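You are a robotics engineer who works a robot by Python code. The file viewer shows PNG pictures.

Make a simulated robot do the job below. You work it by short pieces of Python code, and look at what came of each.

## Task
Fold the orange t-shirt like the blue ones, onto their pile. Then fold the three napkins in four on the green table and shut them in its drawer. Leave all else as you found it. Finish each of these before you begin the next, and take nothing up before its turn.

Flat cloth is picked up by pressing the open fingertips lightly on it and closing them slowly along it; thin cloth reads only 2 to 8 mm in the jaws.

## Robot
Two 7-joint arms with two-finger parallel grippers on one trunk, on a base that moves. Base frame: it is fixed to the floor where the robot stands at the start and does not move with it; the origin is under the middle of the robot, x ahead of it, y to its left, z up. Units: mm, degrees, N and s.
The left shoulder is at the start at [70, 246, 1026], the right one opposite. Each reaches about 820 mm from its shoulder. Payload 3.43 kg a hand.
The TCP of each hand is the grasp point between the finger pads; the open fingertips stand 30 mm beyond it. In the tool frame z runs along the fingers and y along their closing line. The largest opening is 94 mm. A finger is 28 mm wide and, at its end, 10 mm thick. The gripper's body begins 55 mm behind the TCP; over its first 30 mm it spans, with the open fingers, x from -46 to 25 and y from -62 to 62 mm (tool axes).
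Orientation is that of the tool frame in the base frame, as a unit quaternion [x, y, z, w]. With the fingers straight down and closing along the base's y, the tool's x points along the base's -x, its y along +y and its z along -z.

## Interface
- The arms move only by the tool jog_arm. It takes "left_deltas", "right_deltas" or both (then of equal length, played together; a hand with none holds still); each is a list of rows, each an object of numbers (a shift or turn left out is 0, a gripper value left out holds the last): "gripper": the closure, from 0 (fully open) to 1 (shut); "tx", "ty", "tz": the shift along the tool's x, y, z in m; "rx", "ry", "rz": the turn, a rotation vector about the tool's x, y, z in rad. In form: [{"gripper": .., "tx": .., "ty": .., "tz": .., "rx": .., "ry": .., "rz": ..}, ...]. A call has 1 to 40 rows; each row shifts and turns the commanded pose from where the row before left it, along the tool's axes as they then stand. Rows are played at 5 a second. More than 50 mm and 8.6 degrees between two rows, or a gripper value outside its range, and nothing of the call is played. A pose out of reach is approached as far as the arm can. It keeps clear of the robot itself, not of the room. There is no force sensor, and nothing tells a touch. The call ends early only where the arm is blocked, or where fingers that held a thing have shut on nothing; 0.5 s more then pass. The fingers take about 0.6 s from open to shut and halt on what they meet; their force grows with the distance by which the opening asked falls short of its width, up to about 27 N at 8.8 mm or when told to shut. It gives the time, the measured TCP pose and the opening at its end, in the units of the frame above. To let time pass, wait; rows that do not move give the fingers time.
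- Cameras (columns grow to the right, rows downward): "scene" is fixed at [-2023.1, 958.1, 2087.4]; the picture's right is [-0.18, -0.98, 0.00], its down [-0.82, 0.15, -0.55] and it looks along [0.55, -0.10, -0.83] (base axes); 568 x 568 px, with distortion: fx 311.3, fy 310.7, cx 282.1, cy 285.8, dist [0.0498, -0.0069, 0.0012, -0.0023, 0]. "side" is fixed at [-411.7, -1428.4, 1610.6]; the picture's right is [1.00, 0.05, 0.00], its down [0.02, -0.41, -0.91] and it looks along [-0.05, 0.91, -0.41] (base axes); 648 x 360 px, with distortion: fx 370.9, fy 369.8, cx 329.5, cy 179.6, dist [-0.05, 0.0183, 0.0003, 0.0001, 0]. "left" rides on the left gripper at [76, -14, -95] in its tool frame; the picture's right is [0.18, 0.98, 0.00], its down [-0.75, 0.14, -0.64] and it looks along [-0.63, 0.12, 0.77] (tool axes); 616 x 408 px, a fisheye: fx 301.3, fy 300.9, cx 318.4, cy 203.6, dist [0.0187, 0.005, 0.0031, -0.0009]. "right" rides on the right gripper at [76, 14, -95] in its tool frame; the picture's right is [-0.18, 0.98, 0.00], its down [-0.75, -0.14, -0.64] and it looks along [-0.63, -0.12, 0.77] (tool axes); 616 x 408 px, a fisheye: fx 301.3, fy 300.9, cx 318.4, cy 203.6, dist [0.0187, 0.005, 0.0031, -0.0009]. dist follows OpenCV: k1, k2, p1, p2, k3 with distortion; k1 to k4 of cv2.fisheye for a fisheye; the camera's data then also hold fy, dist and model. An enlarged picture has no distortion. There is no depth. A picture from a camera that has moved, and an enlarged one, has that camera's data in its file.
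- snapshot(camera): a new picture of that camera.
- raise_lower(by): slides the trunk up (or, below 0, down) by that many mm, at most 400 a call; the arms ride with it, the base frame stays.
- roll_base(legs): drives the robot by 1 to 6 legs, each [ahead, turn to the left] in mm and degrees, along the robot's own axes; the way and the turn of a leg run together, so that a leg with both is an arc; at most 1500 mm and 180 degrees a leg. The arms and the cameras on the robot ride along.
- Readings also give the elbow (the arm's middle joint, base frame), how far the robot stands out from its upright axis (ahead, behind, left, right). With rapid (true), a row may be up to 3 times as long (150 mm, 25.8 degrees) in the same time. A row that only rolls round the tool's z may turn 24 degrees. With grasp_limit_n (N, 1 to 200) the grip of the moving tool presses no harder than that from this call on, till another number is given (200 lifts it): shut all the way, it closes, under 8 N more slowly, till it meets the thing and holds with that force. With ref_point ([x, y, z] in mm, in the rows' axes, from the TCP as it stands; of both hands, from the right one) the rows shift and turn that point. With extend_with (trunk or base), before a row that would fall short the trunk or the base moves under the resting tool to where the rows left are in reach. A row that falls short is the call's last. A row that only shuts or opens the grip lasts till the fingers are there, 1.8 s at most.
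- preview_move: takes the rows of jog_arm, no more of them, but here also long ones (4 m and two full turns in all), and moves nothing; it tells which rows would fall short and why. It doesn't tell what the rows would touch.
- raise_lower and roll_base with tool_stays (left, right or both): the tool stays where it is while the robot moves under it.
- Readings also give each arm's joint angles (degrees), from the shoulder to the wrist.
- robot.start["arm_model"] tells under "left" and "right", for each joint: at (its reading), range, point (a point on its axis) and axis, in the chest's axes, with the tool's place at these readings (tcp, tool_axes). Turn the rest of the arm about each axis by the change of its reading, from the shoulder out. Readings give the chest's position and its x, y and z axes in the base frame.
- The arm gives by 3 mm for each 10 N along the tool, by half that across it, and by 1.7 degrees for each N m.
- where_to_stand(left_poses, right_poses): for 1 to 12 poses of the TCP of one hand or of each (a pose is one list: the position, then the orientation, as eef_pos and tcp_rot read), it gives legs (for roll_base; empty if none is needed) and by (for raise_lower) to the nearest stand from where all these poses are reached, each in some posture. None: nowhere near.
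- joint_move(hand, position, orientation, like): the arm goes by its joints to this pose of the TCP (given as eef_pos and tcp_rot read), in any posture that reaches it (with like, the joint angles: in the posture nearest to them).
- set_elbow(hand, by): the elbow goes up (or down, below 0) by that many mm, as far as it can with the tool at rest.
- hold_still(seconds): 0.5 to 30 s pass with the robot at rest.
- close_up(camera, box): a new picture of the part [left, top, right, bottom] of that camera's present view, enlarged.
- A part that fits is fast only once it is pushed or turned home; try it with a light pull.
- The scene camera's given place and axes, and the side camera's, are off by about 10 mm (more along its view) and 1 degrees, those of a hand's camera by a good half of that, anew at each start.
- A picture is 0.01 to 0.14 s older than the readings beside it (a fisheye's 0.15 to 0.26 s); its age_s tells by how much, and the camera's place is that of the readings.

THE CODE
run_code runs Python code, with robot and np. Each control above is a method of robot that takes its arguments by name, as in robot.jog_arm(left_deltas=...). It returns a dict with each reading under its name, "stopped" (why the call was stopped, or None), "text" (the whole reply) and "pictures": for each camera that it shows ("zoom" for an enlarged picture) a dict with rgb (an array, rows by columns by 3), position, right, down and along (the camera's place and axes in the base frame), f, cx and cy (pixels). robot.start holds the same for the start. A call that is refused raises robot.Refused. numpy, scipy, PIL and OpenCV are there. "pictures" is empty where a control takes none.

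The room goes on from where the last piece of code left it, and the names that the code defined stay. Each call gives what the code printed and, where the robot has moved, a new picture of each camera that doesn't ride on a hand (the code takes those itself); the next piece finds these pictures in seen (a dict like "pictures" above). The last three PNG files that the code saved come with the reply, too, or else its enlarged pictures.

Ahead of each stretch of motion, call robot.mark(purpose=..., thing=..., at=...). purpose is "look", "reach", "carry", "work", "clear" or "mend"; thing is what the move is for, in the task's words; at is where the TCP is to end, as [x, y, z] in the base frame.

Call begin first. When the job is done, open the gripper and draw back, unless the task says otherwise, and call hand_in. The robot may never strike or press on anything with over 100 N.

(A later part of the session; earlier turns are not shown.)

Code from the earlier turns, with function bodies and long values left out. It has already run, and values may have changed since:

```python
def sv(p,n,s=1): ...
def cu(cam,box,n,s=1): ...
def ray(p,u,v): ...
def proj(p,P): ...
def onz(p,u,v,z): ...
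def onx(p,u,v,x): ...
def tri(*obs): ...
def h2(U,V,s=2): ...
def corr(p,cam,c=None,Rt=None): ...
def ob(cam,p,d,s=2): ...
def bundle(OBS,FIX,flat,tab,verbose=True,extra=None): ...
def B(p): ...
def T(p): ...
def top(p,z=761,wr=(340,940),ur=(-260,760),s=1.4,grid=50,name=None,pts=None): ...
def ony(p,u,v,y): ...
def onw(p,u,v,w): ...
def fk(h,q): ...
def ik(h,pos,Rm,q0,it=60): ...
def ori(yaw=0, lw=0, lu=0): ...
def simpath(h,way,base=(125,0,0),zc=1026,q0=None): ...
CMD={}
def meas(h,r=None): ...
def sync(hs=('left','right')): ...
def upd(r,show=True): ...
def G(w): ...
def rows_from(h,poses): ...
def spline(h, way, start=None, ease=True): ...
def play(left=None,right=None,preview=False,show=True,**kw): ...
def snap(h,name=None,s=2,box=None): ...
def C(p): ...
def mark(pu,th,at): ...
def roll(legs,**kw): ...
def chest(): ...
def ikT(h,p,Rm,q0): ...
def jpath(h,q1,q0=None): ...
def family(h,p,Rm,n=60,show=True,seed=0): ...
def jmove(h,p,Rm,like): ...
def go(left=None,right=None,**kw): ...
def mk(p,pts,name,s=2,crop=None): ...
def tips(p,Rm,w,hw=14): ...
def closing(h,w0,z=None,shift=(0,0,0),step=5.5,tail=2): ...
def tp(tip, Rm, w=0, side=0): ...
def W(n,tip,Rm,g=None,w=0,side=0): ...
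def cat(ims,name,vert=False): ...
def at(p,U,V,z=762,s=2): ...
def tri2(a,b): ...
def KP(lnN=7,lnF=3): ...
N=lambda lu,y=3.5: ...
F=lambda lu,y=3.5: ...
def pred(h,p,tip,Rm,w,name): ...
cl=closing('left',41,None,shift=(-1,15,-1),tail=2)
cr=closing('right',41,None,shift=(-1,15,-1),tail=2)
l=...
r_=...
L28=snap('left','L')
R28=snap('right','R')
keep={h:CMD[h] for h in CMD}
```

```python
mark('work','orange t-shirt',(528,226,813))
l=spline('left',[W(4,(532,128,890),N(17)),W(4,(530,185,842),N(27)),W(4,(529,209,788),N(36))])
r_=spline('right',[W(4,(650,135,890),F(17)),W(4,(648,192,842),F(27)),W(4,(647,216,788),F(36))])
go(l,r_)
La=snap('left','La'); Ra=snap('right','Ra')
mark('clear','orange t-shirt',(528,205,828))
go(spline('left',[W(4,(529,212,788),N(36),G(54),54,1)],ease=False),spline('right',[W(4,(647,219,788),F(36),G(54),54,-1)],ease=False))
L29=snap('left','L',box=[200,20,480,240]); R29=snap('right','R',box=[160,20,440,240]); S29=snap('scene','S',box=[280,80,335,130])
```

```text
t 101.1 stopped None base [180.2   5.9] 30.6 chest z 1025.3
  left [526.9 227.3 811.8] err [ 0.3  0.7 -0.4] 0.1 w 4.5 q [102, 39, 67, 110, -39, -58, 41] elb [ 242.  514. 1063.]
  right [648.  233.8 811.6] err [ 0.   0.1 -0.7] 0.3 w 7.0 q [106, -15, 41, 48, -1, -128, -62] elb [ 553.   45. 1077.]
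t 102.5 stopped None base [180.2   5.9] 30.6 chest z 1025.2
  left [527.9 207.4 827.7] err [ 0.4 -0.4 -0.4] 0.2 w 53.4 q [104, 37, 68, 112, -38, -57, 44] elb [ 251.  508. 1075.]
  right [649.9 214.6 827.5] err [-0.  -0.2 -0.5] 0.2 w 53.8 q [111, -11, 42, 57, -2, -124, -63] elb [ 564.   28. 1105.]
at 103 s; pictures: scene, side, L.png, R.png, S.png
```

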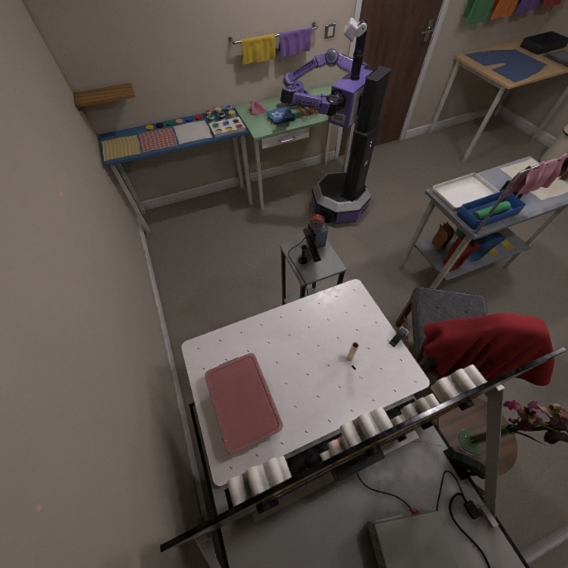

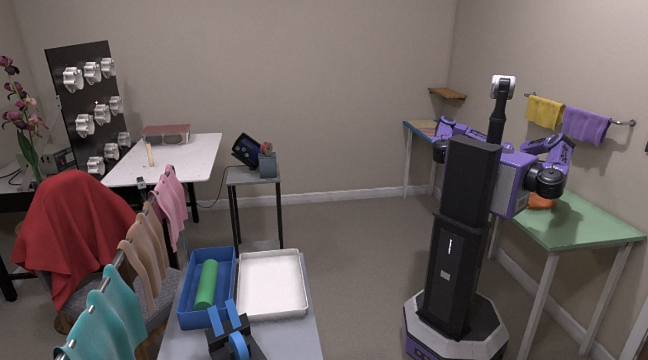

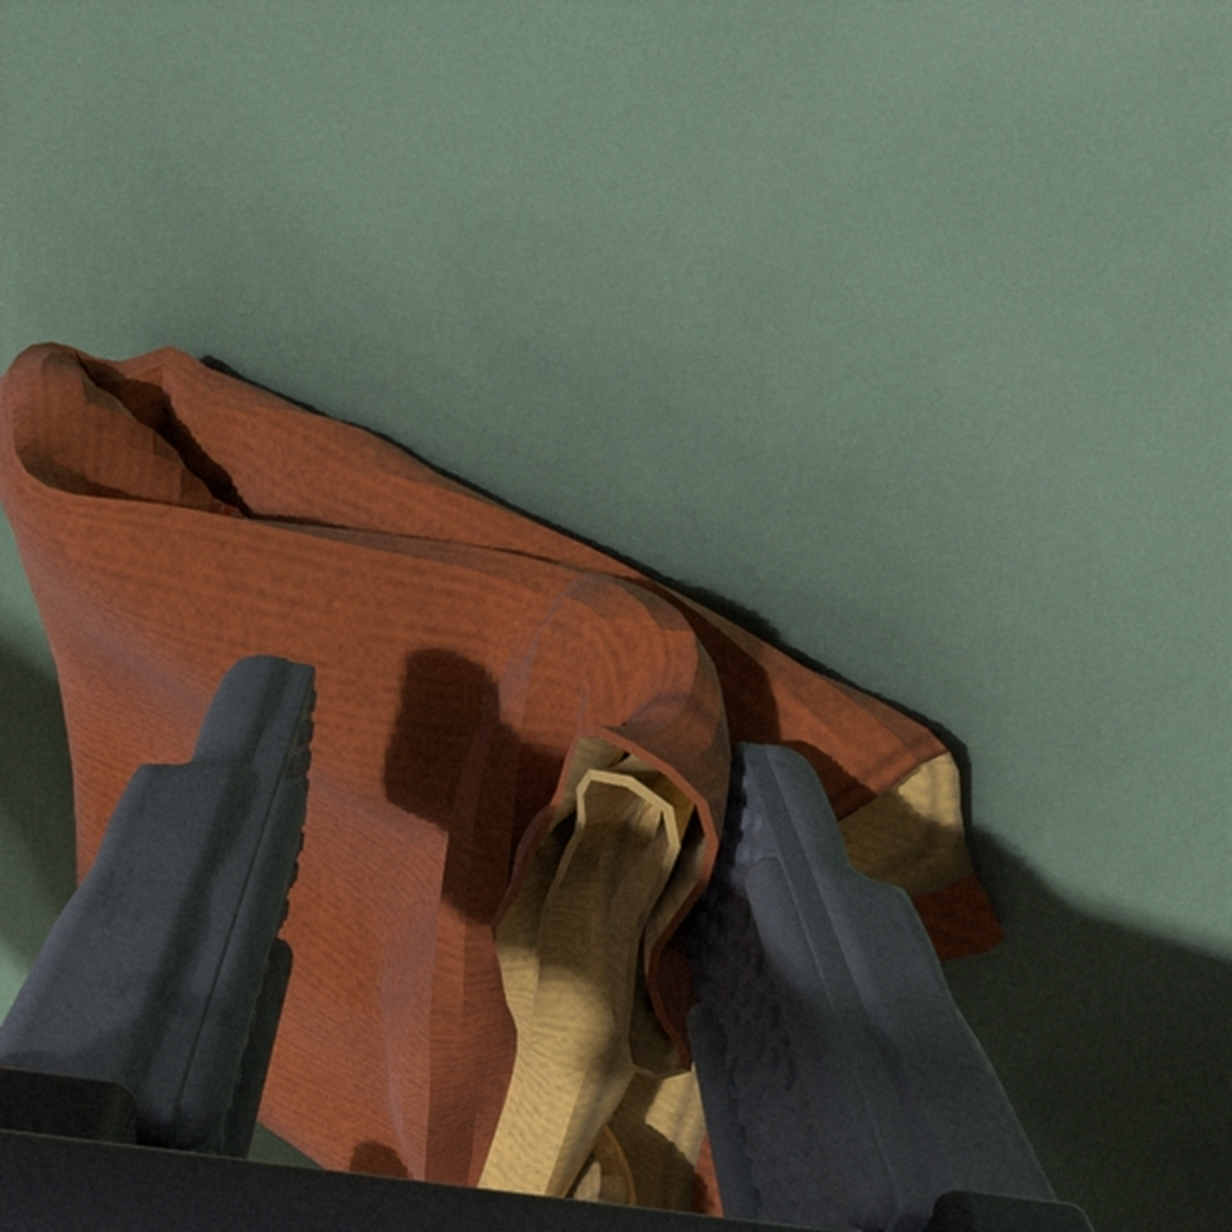

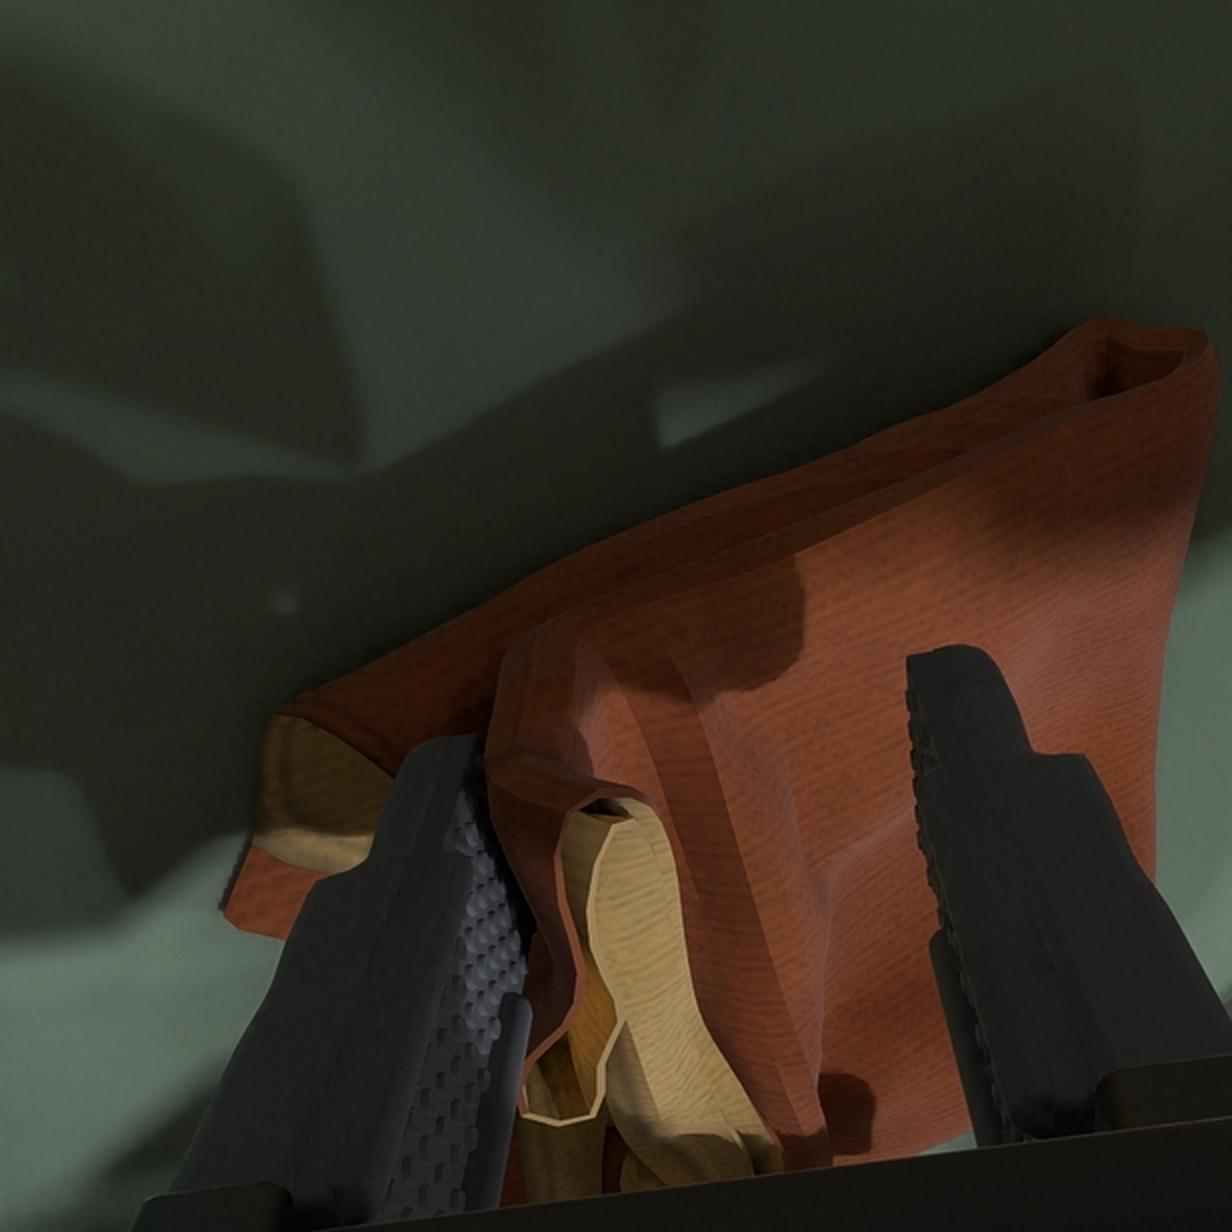

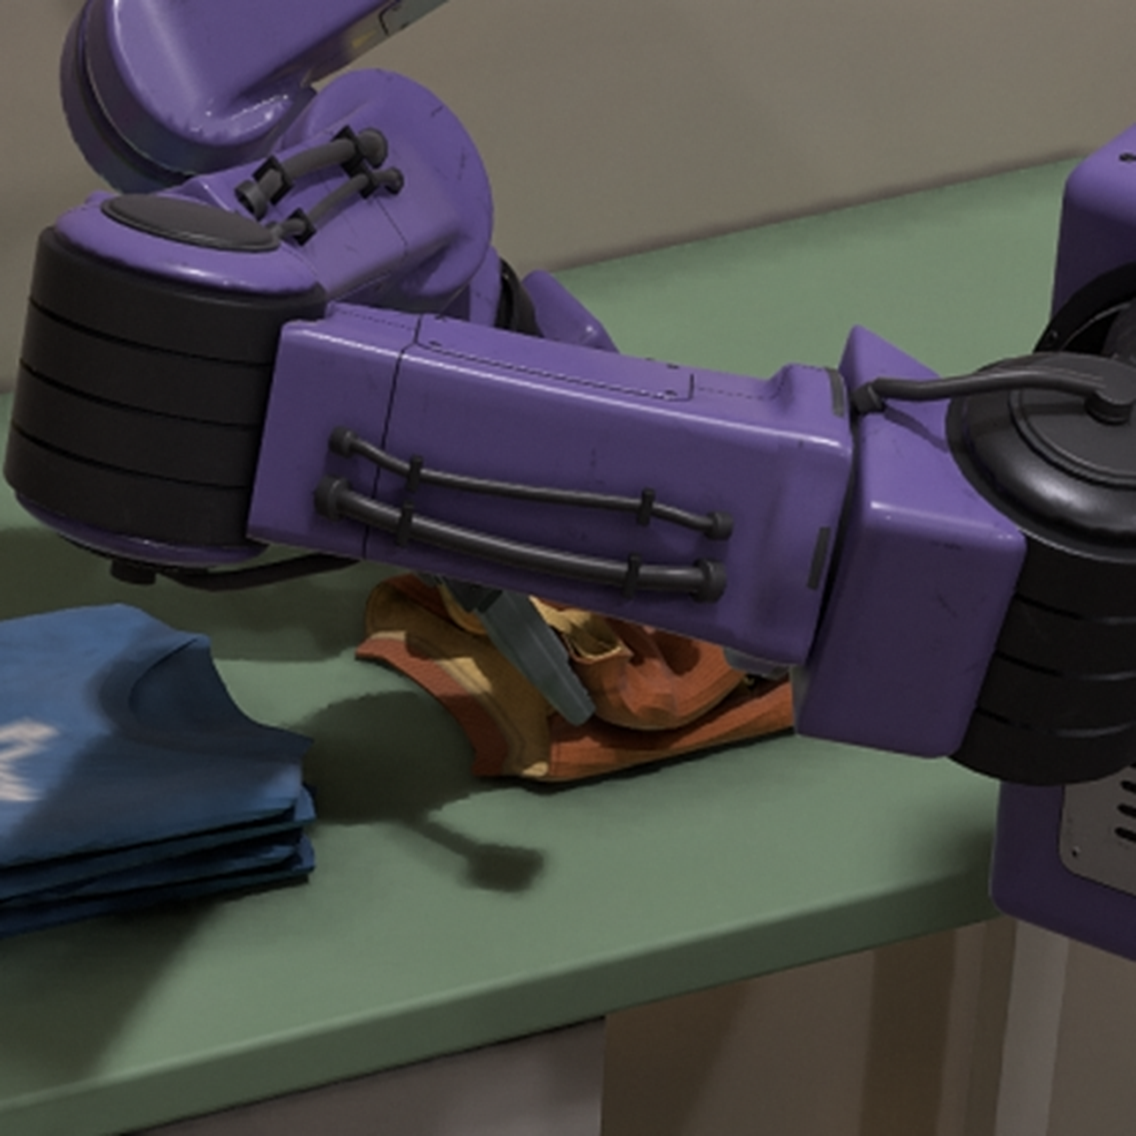

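```python
mark('reach','orange t-shirt',(528,236,794))
l=spline('left',[W(3,(529,180,803),N(16),G(56),56,-1),W(3,(529,200,787),N(10),G(56),56,-1),W(3,(529,202,770),N(11),G(56),56,-1)])
r_=spline('right',[W(3,(647,187,803),F(16),G(56),56,1),W(3,(647,207,787),F(10),G(56),56,1),W(3,(647,209,770),F(11),G(56),56,1)])
go(l,r_)
L30=snap('left','L',box=[200,20,480,240]); R30=snap('right','R',box=[160,20,440,240]); S30=snap('scene','S',box=[290,90,325,125])
```

```text
t 104.7 stopped None base [180.2   5.9] 30.6 chest z 1026.5
  left [524.9 234.7 797.3] err [ 0.  -0.4  3.4] 0.4 w 56.3 q [116, 26, 57, 114, -55, -60, 64] elb [ 281.  470. 1129.]
  right [646.9 241.7 796.9] err [ 0.7 -0.5  2.7] 0.6 w 56.6 q [112, 3, 51, 74, -29, -88, -72] elb [ 603.  -27. 1117.]
at 105 s; pictures: scene, side, L.png, R.png, S.png
```

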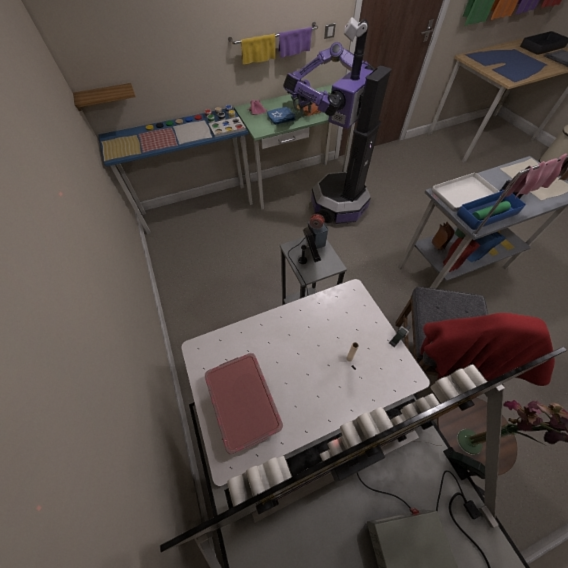

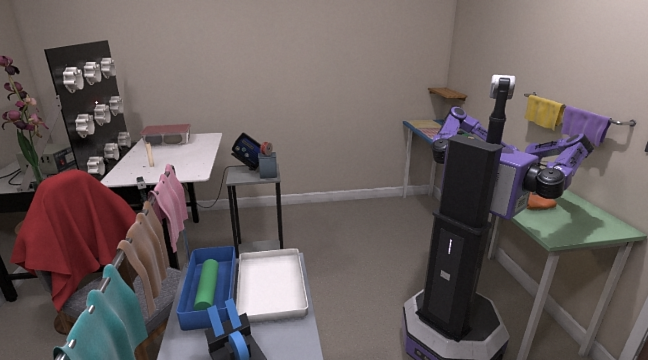

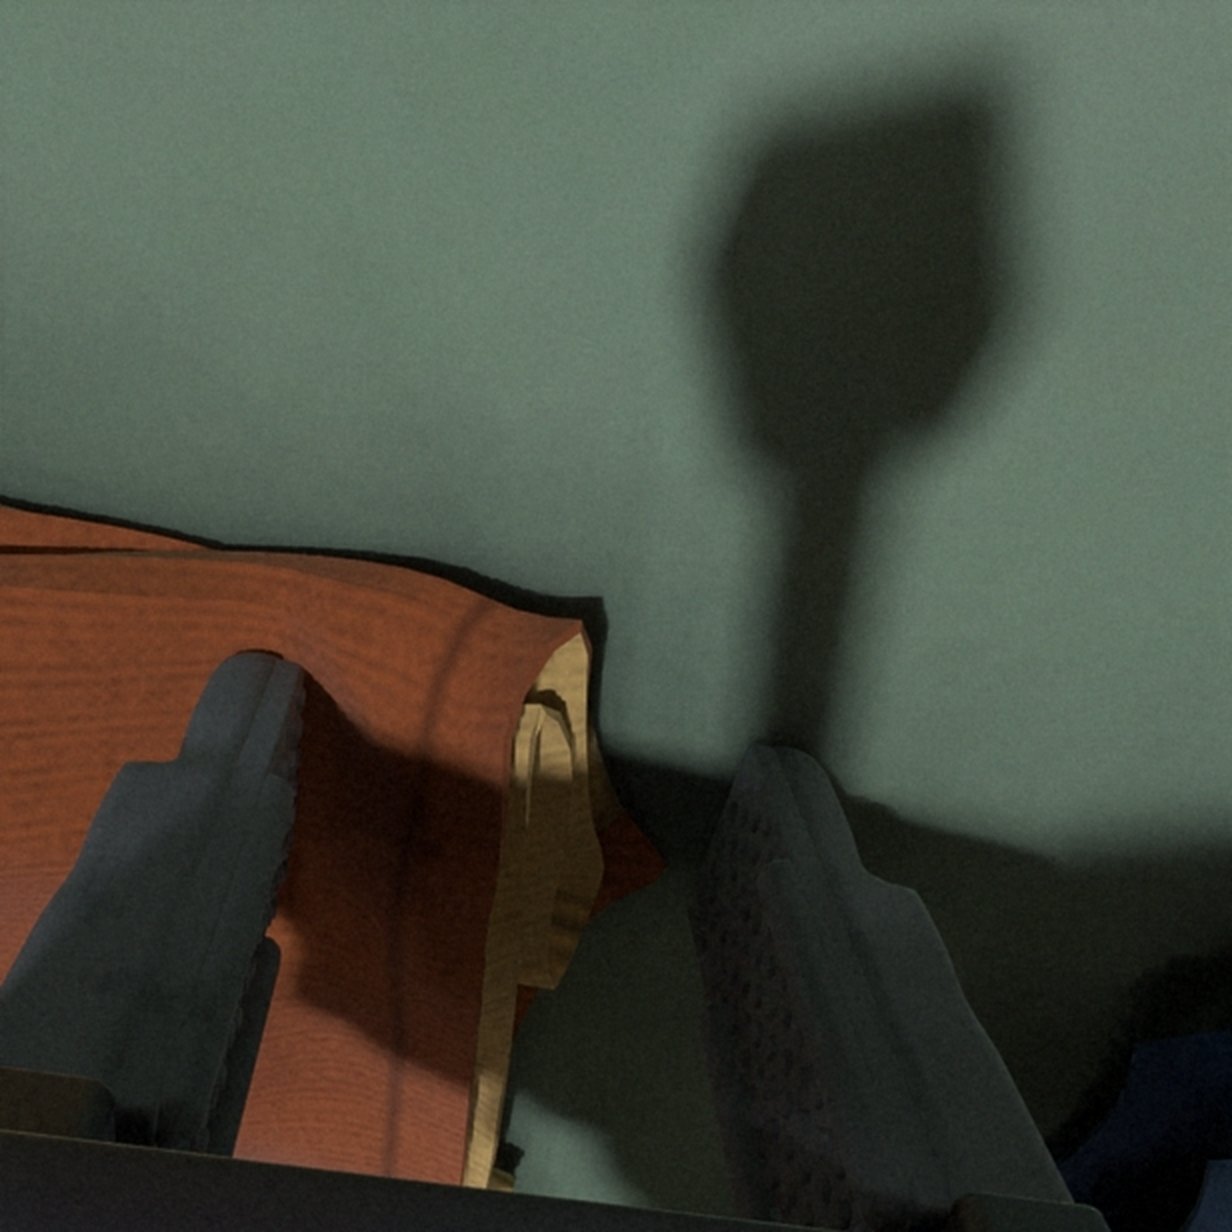

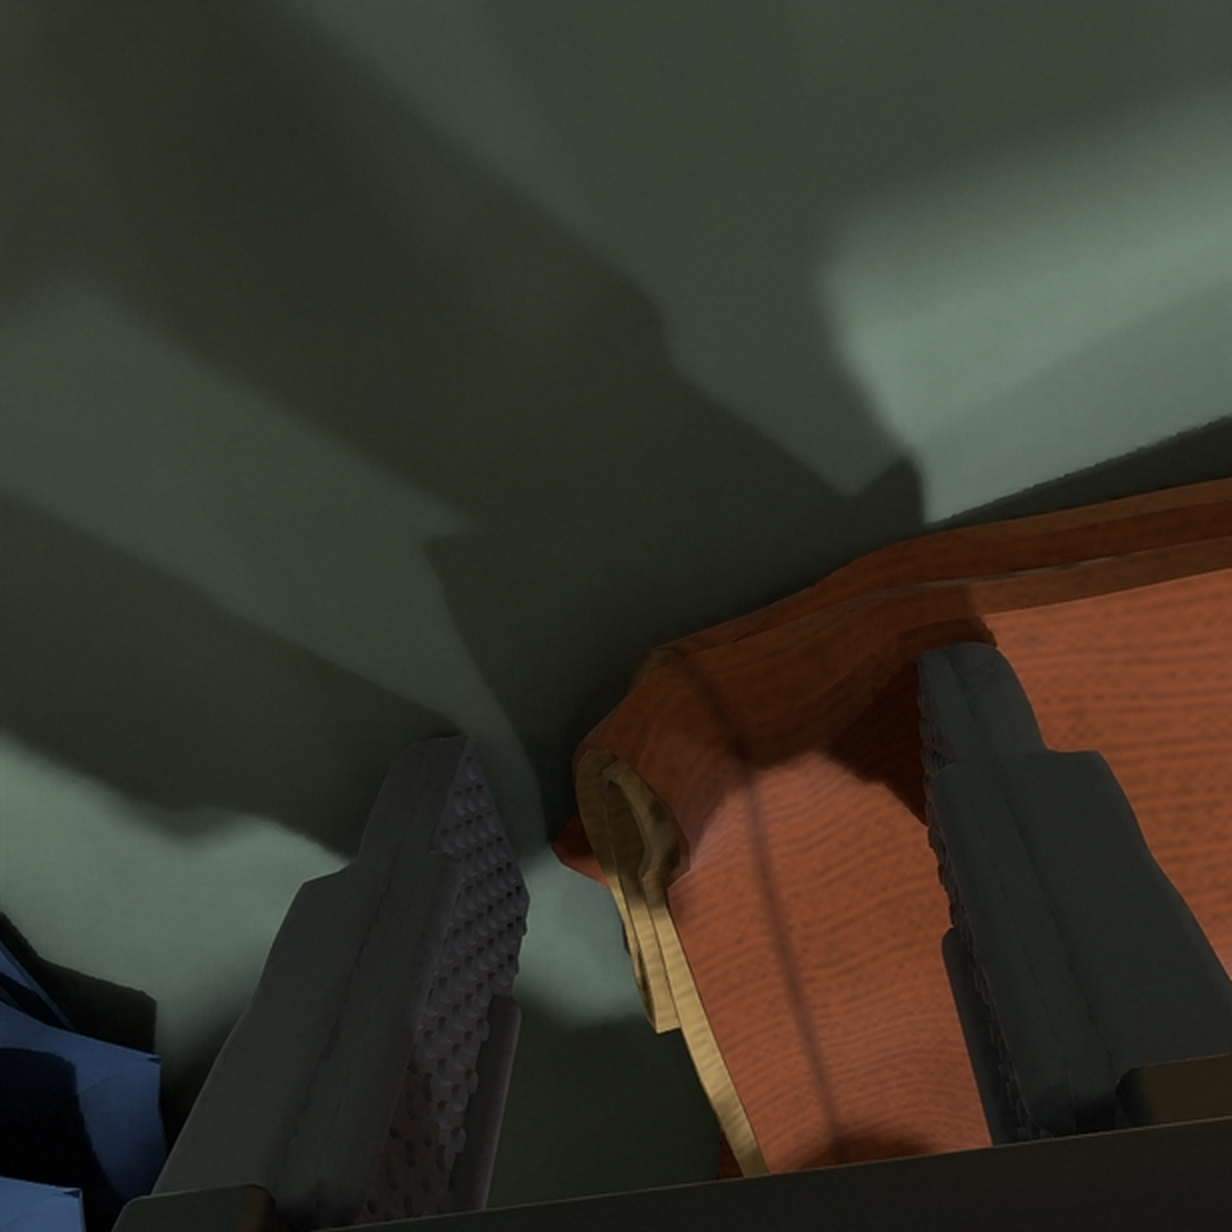

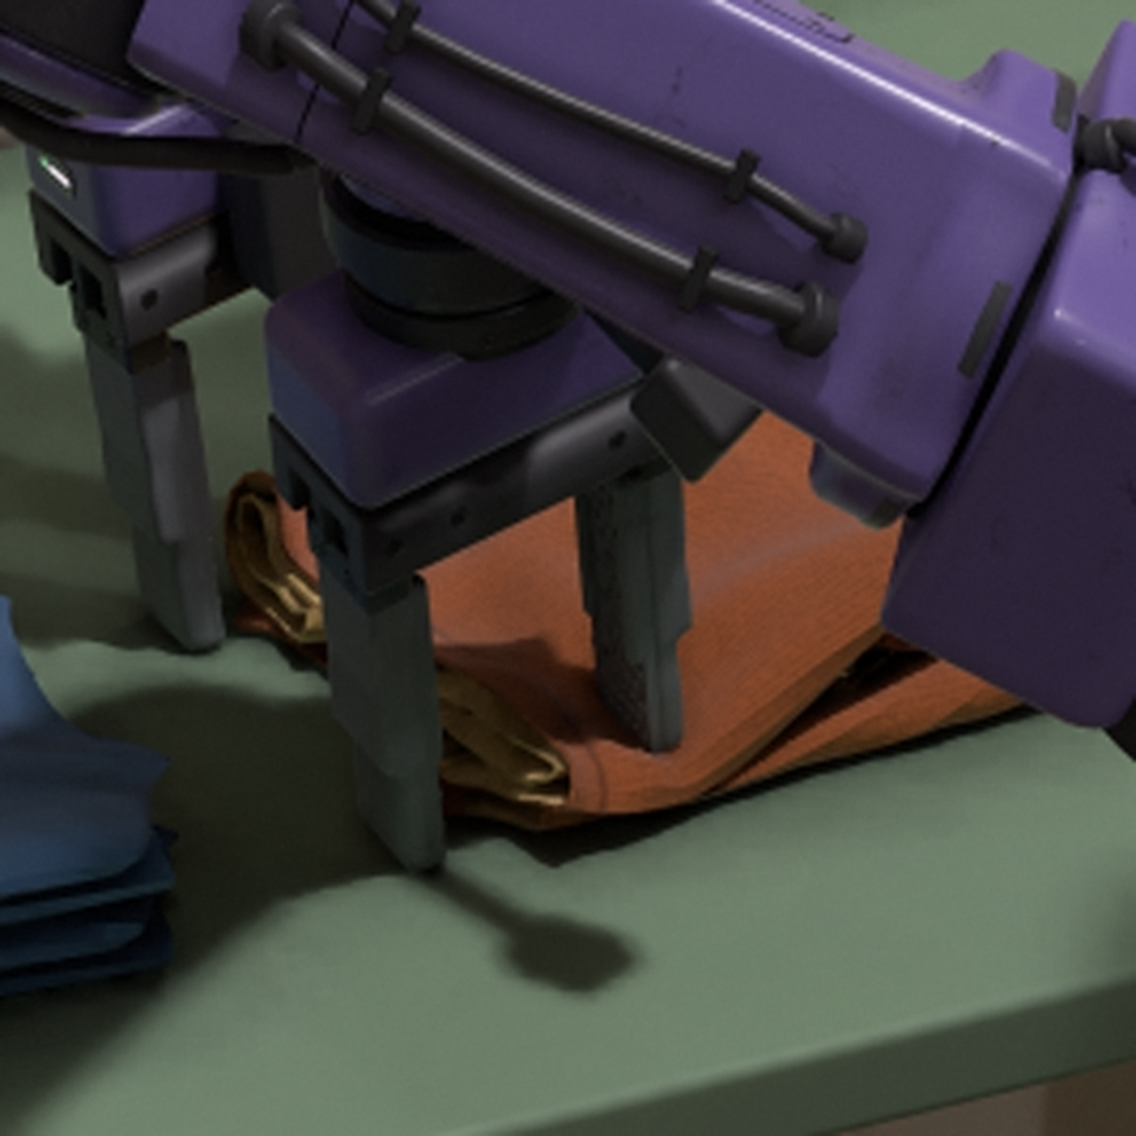

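```python
def scoop(pin,Rf,side,w0,t0,t1,dz,wend=14,n=10,tail=2):
    out=[]
    for i in range(1,n+1):
        w=w0*(1-i/n); we=max(w,wend); t=min(t1,max(t0,np.degrees(np.arcsin(min(1,dz/we)))))
        out.append((tp(pin,Rf(t),we,side),Rf(t),G(w)))
    return out+[out[-1]]*tail
mark('reach','orange t-shirt',(526,220,795))
go(scoop((529,202,771),N,-1,56,11,25,10.7),scoop((647,209,771),F,1,56,11,25,10.7))
L31=snap('left','L',box=[200,20,480,240]); R31=snap('right','R',box=[160,20,440,240]); S31=snap('scene','S',box=[290,90,325,125])
```

```text
t 107.9 stopped None base [180.2   5.9] 30.6 chest z 1025.3
  left [525.3 220.8 795.6] err [-0.9 -0.2  0.5] 0.4 w 7.0 q [107, 33, 62, 112, -48, -56, 52] elb [ 265.  496. 1088.]
  right [647.3 227.8 796.6] err [-0.3 -0.2  1.4] 0.7 w 7.0 q [109, -6, 46, 63, -16, -108, -68] elb [ 581.   10. 1100.]
at 108 s; pictures: scene, side, L.png, R.png, S.png
```

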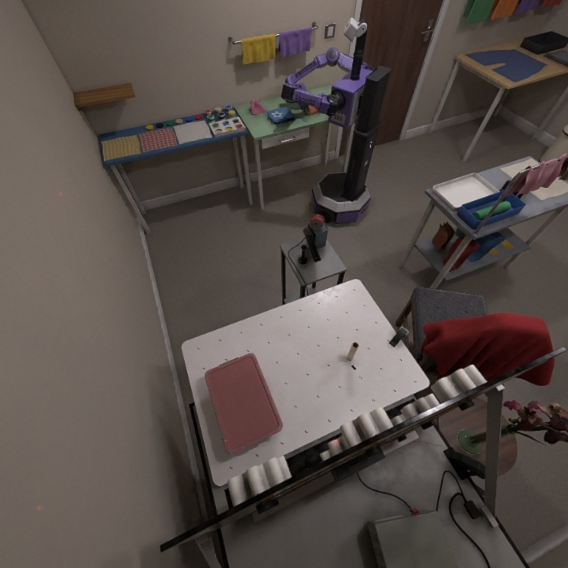

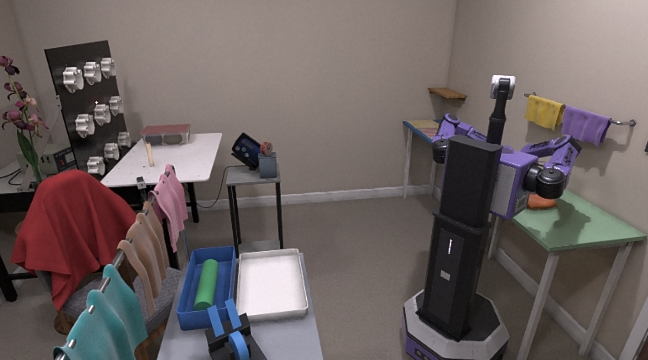

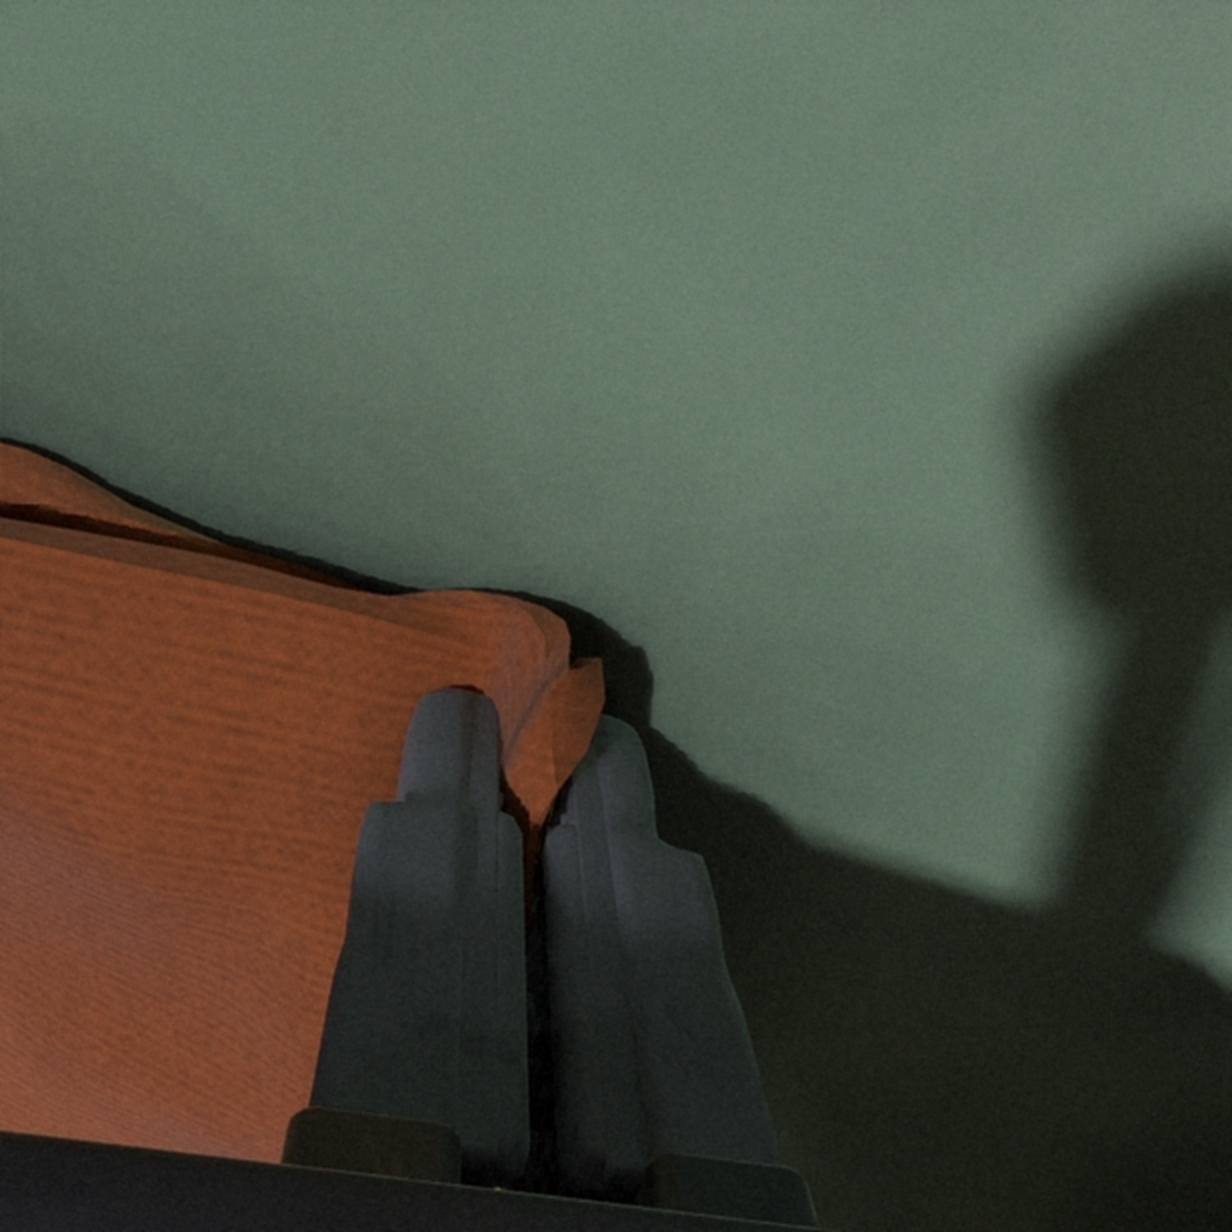

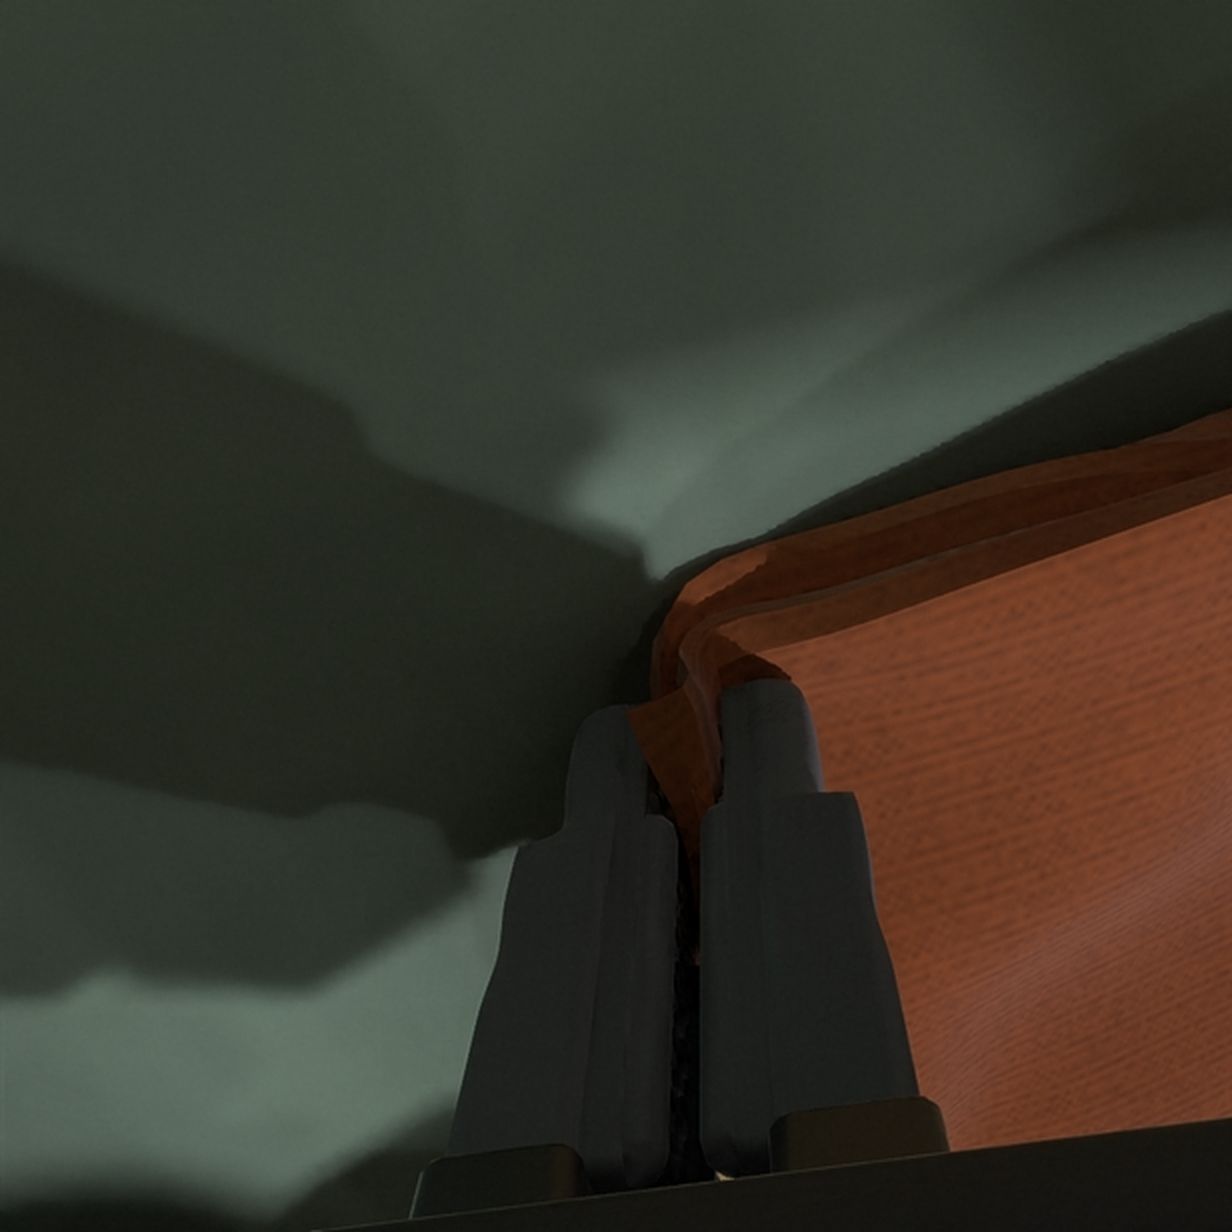

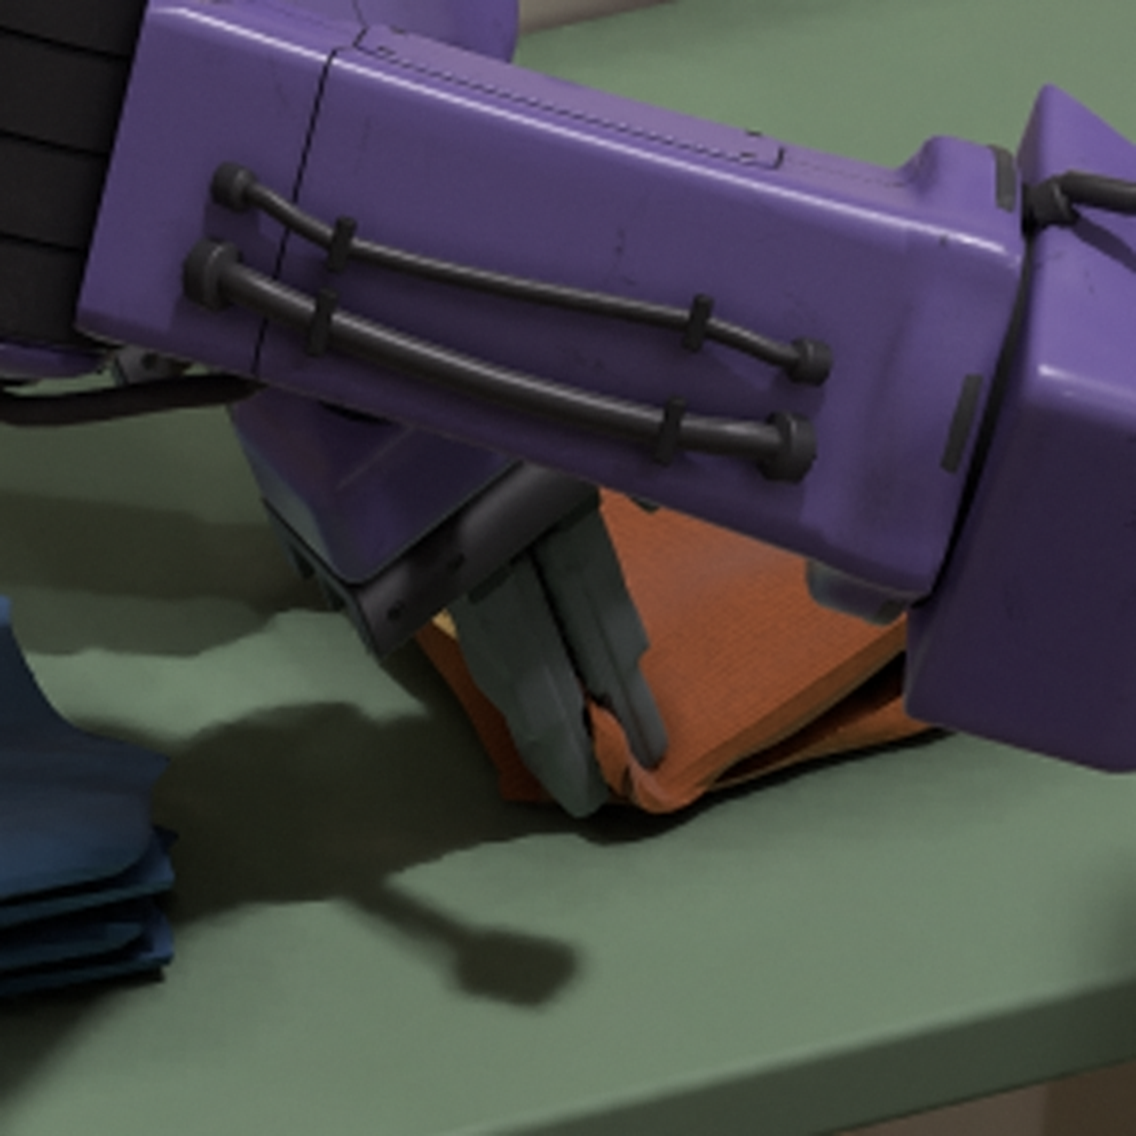

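```python
mark('carry','orange t-shirt',(526,215,842))
go(spline('left',[W(5,(529,205,815),N(18))]),spline('right',[W(5,(647,212,815),F(18))]))
L32=snap('left','L',box=[200,20,480,240]); R32=snap('right','R',box=[160,20,440,240]); S32=snap('scene','S',box=[290,85,330,125])
```

```text
t 109.6 stopped None base [180.2   5.9] 30.6 chest z 1025.7
  left [526.4 214.2 843. ] err [-0.  -0.  -0.4] 0.1 w 6.7 q [116, 29, 63, 114, -45, -63, 61] elb [ 268.  479. 1132.]
  right [648.5 220.6 843.4] err [ 0.5 -0.6 -0.1] 0.2 w 6.7 q [117, 3, 51, 74, -19, -102, -69] elb [ 594.  -30. 1140.]
at 110 s; pictures: scene, side, L.png, R.png, S.png
```

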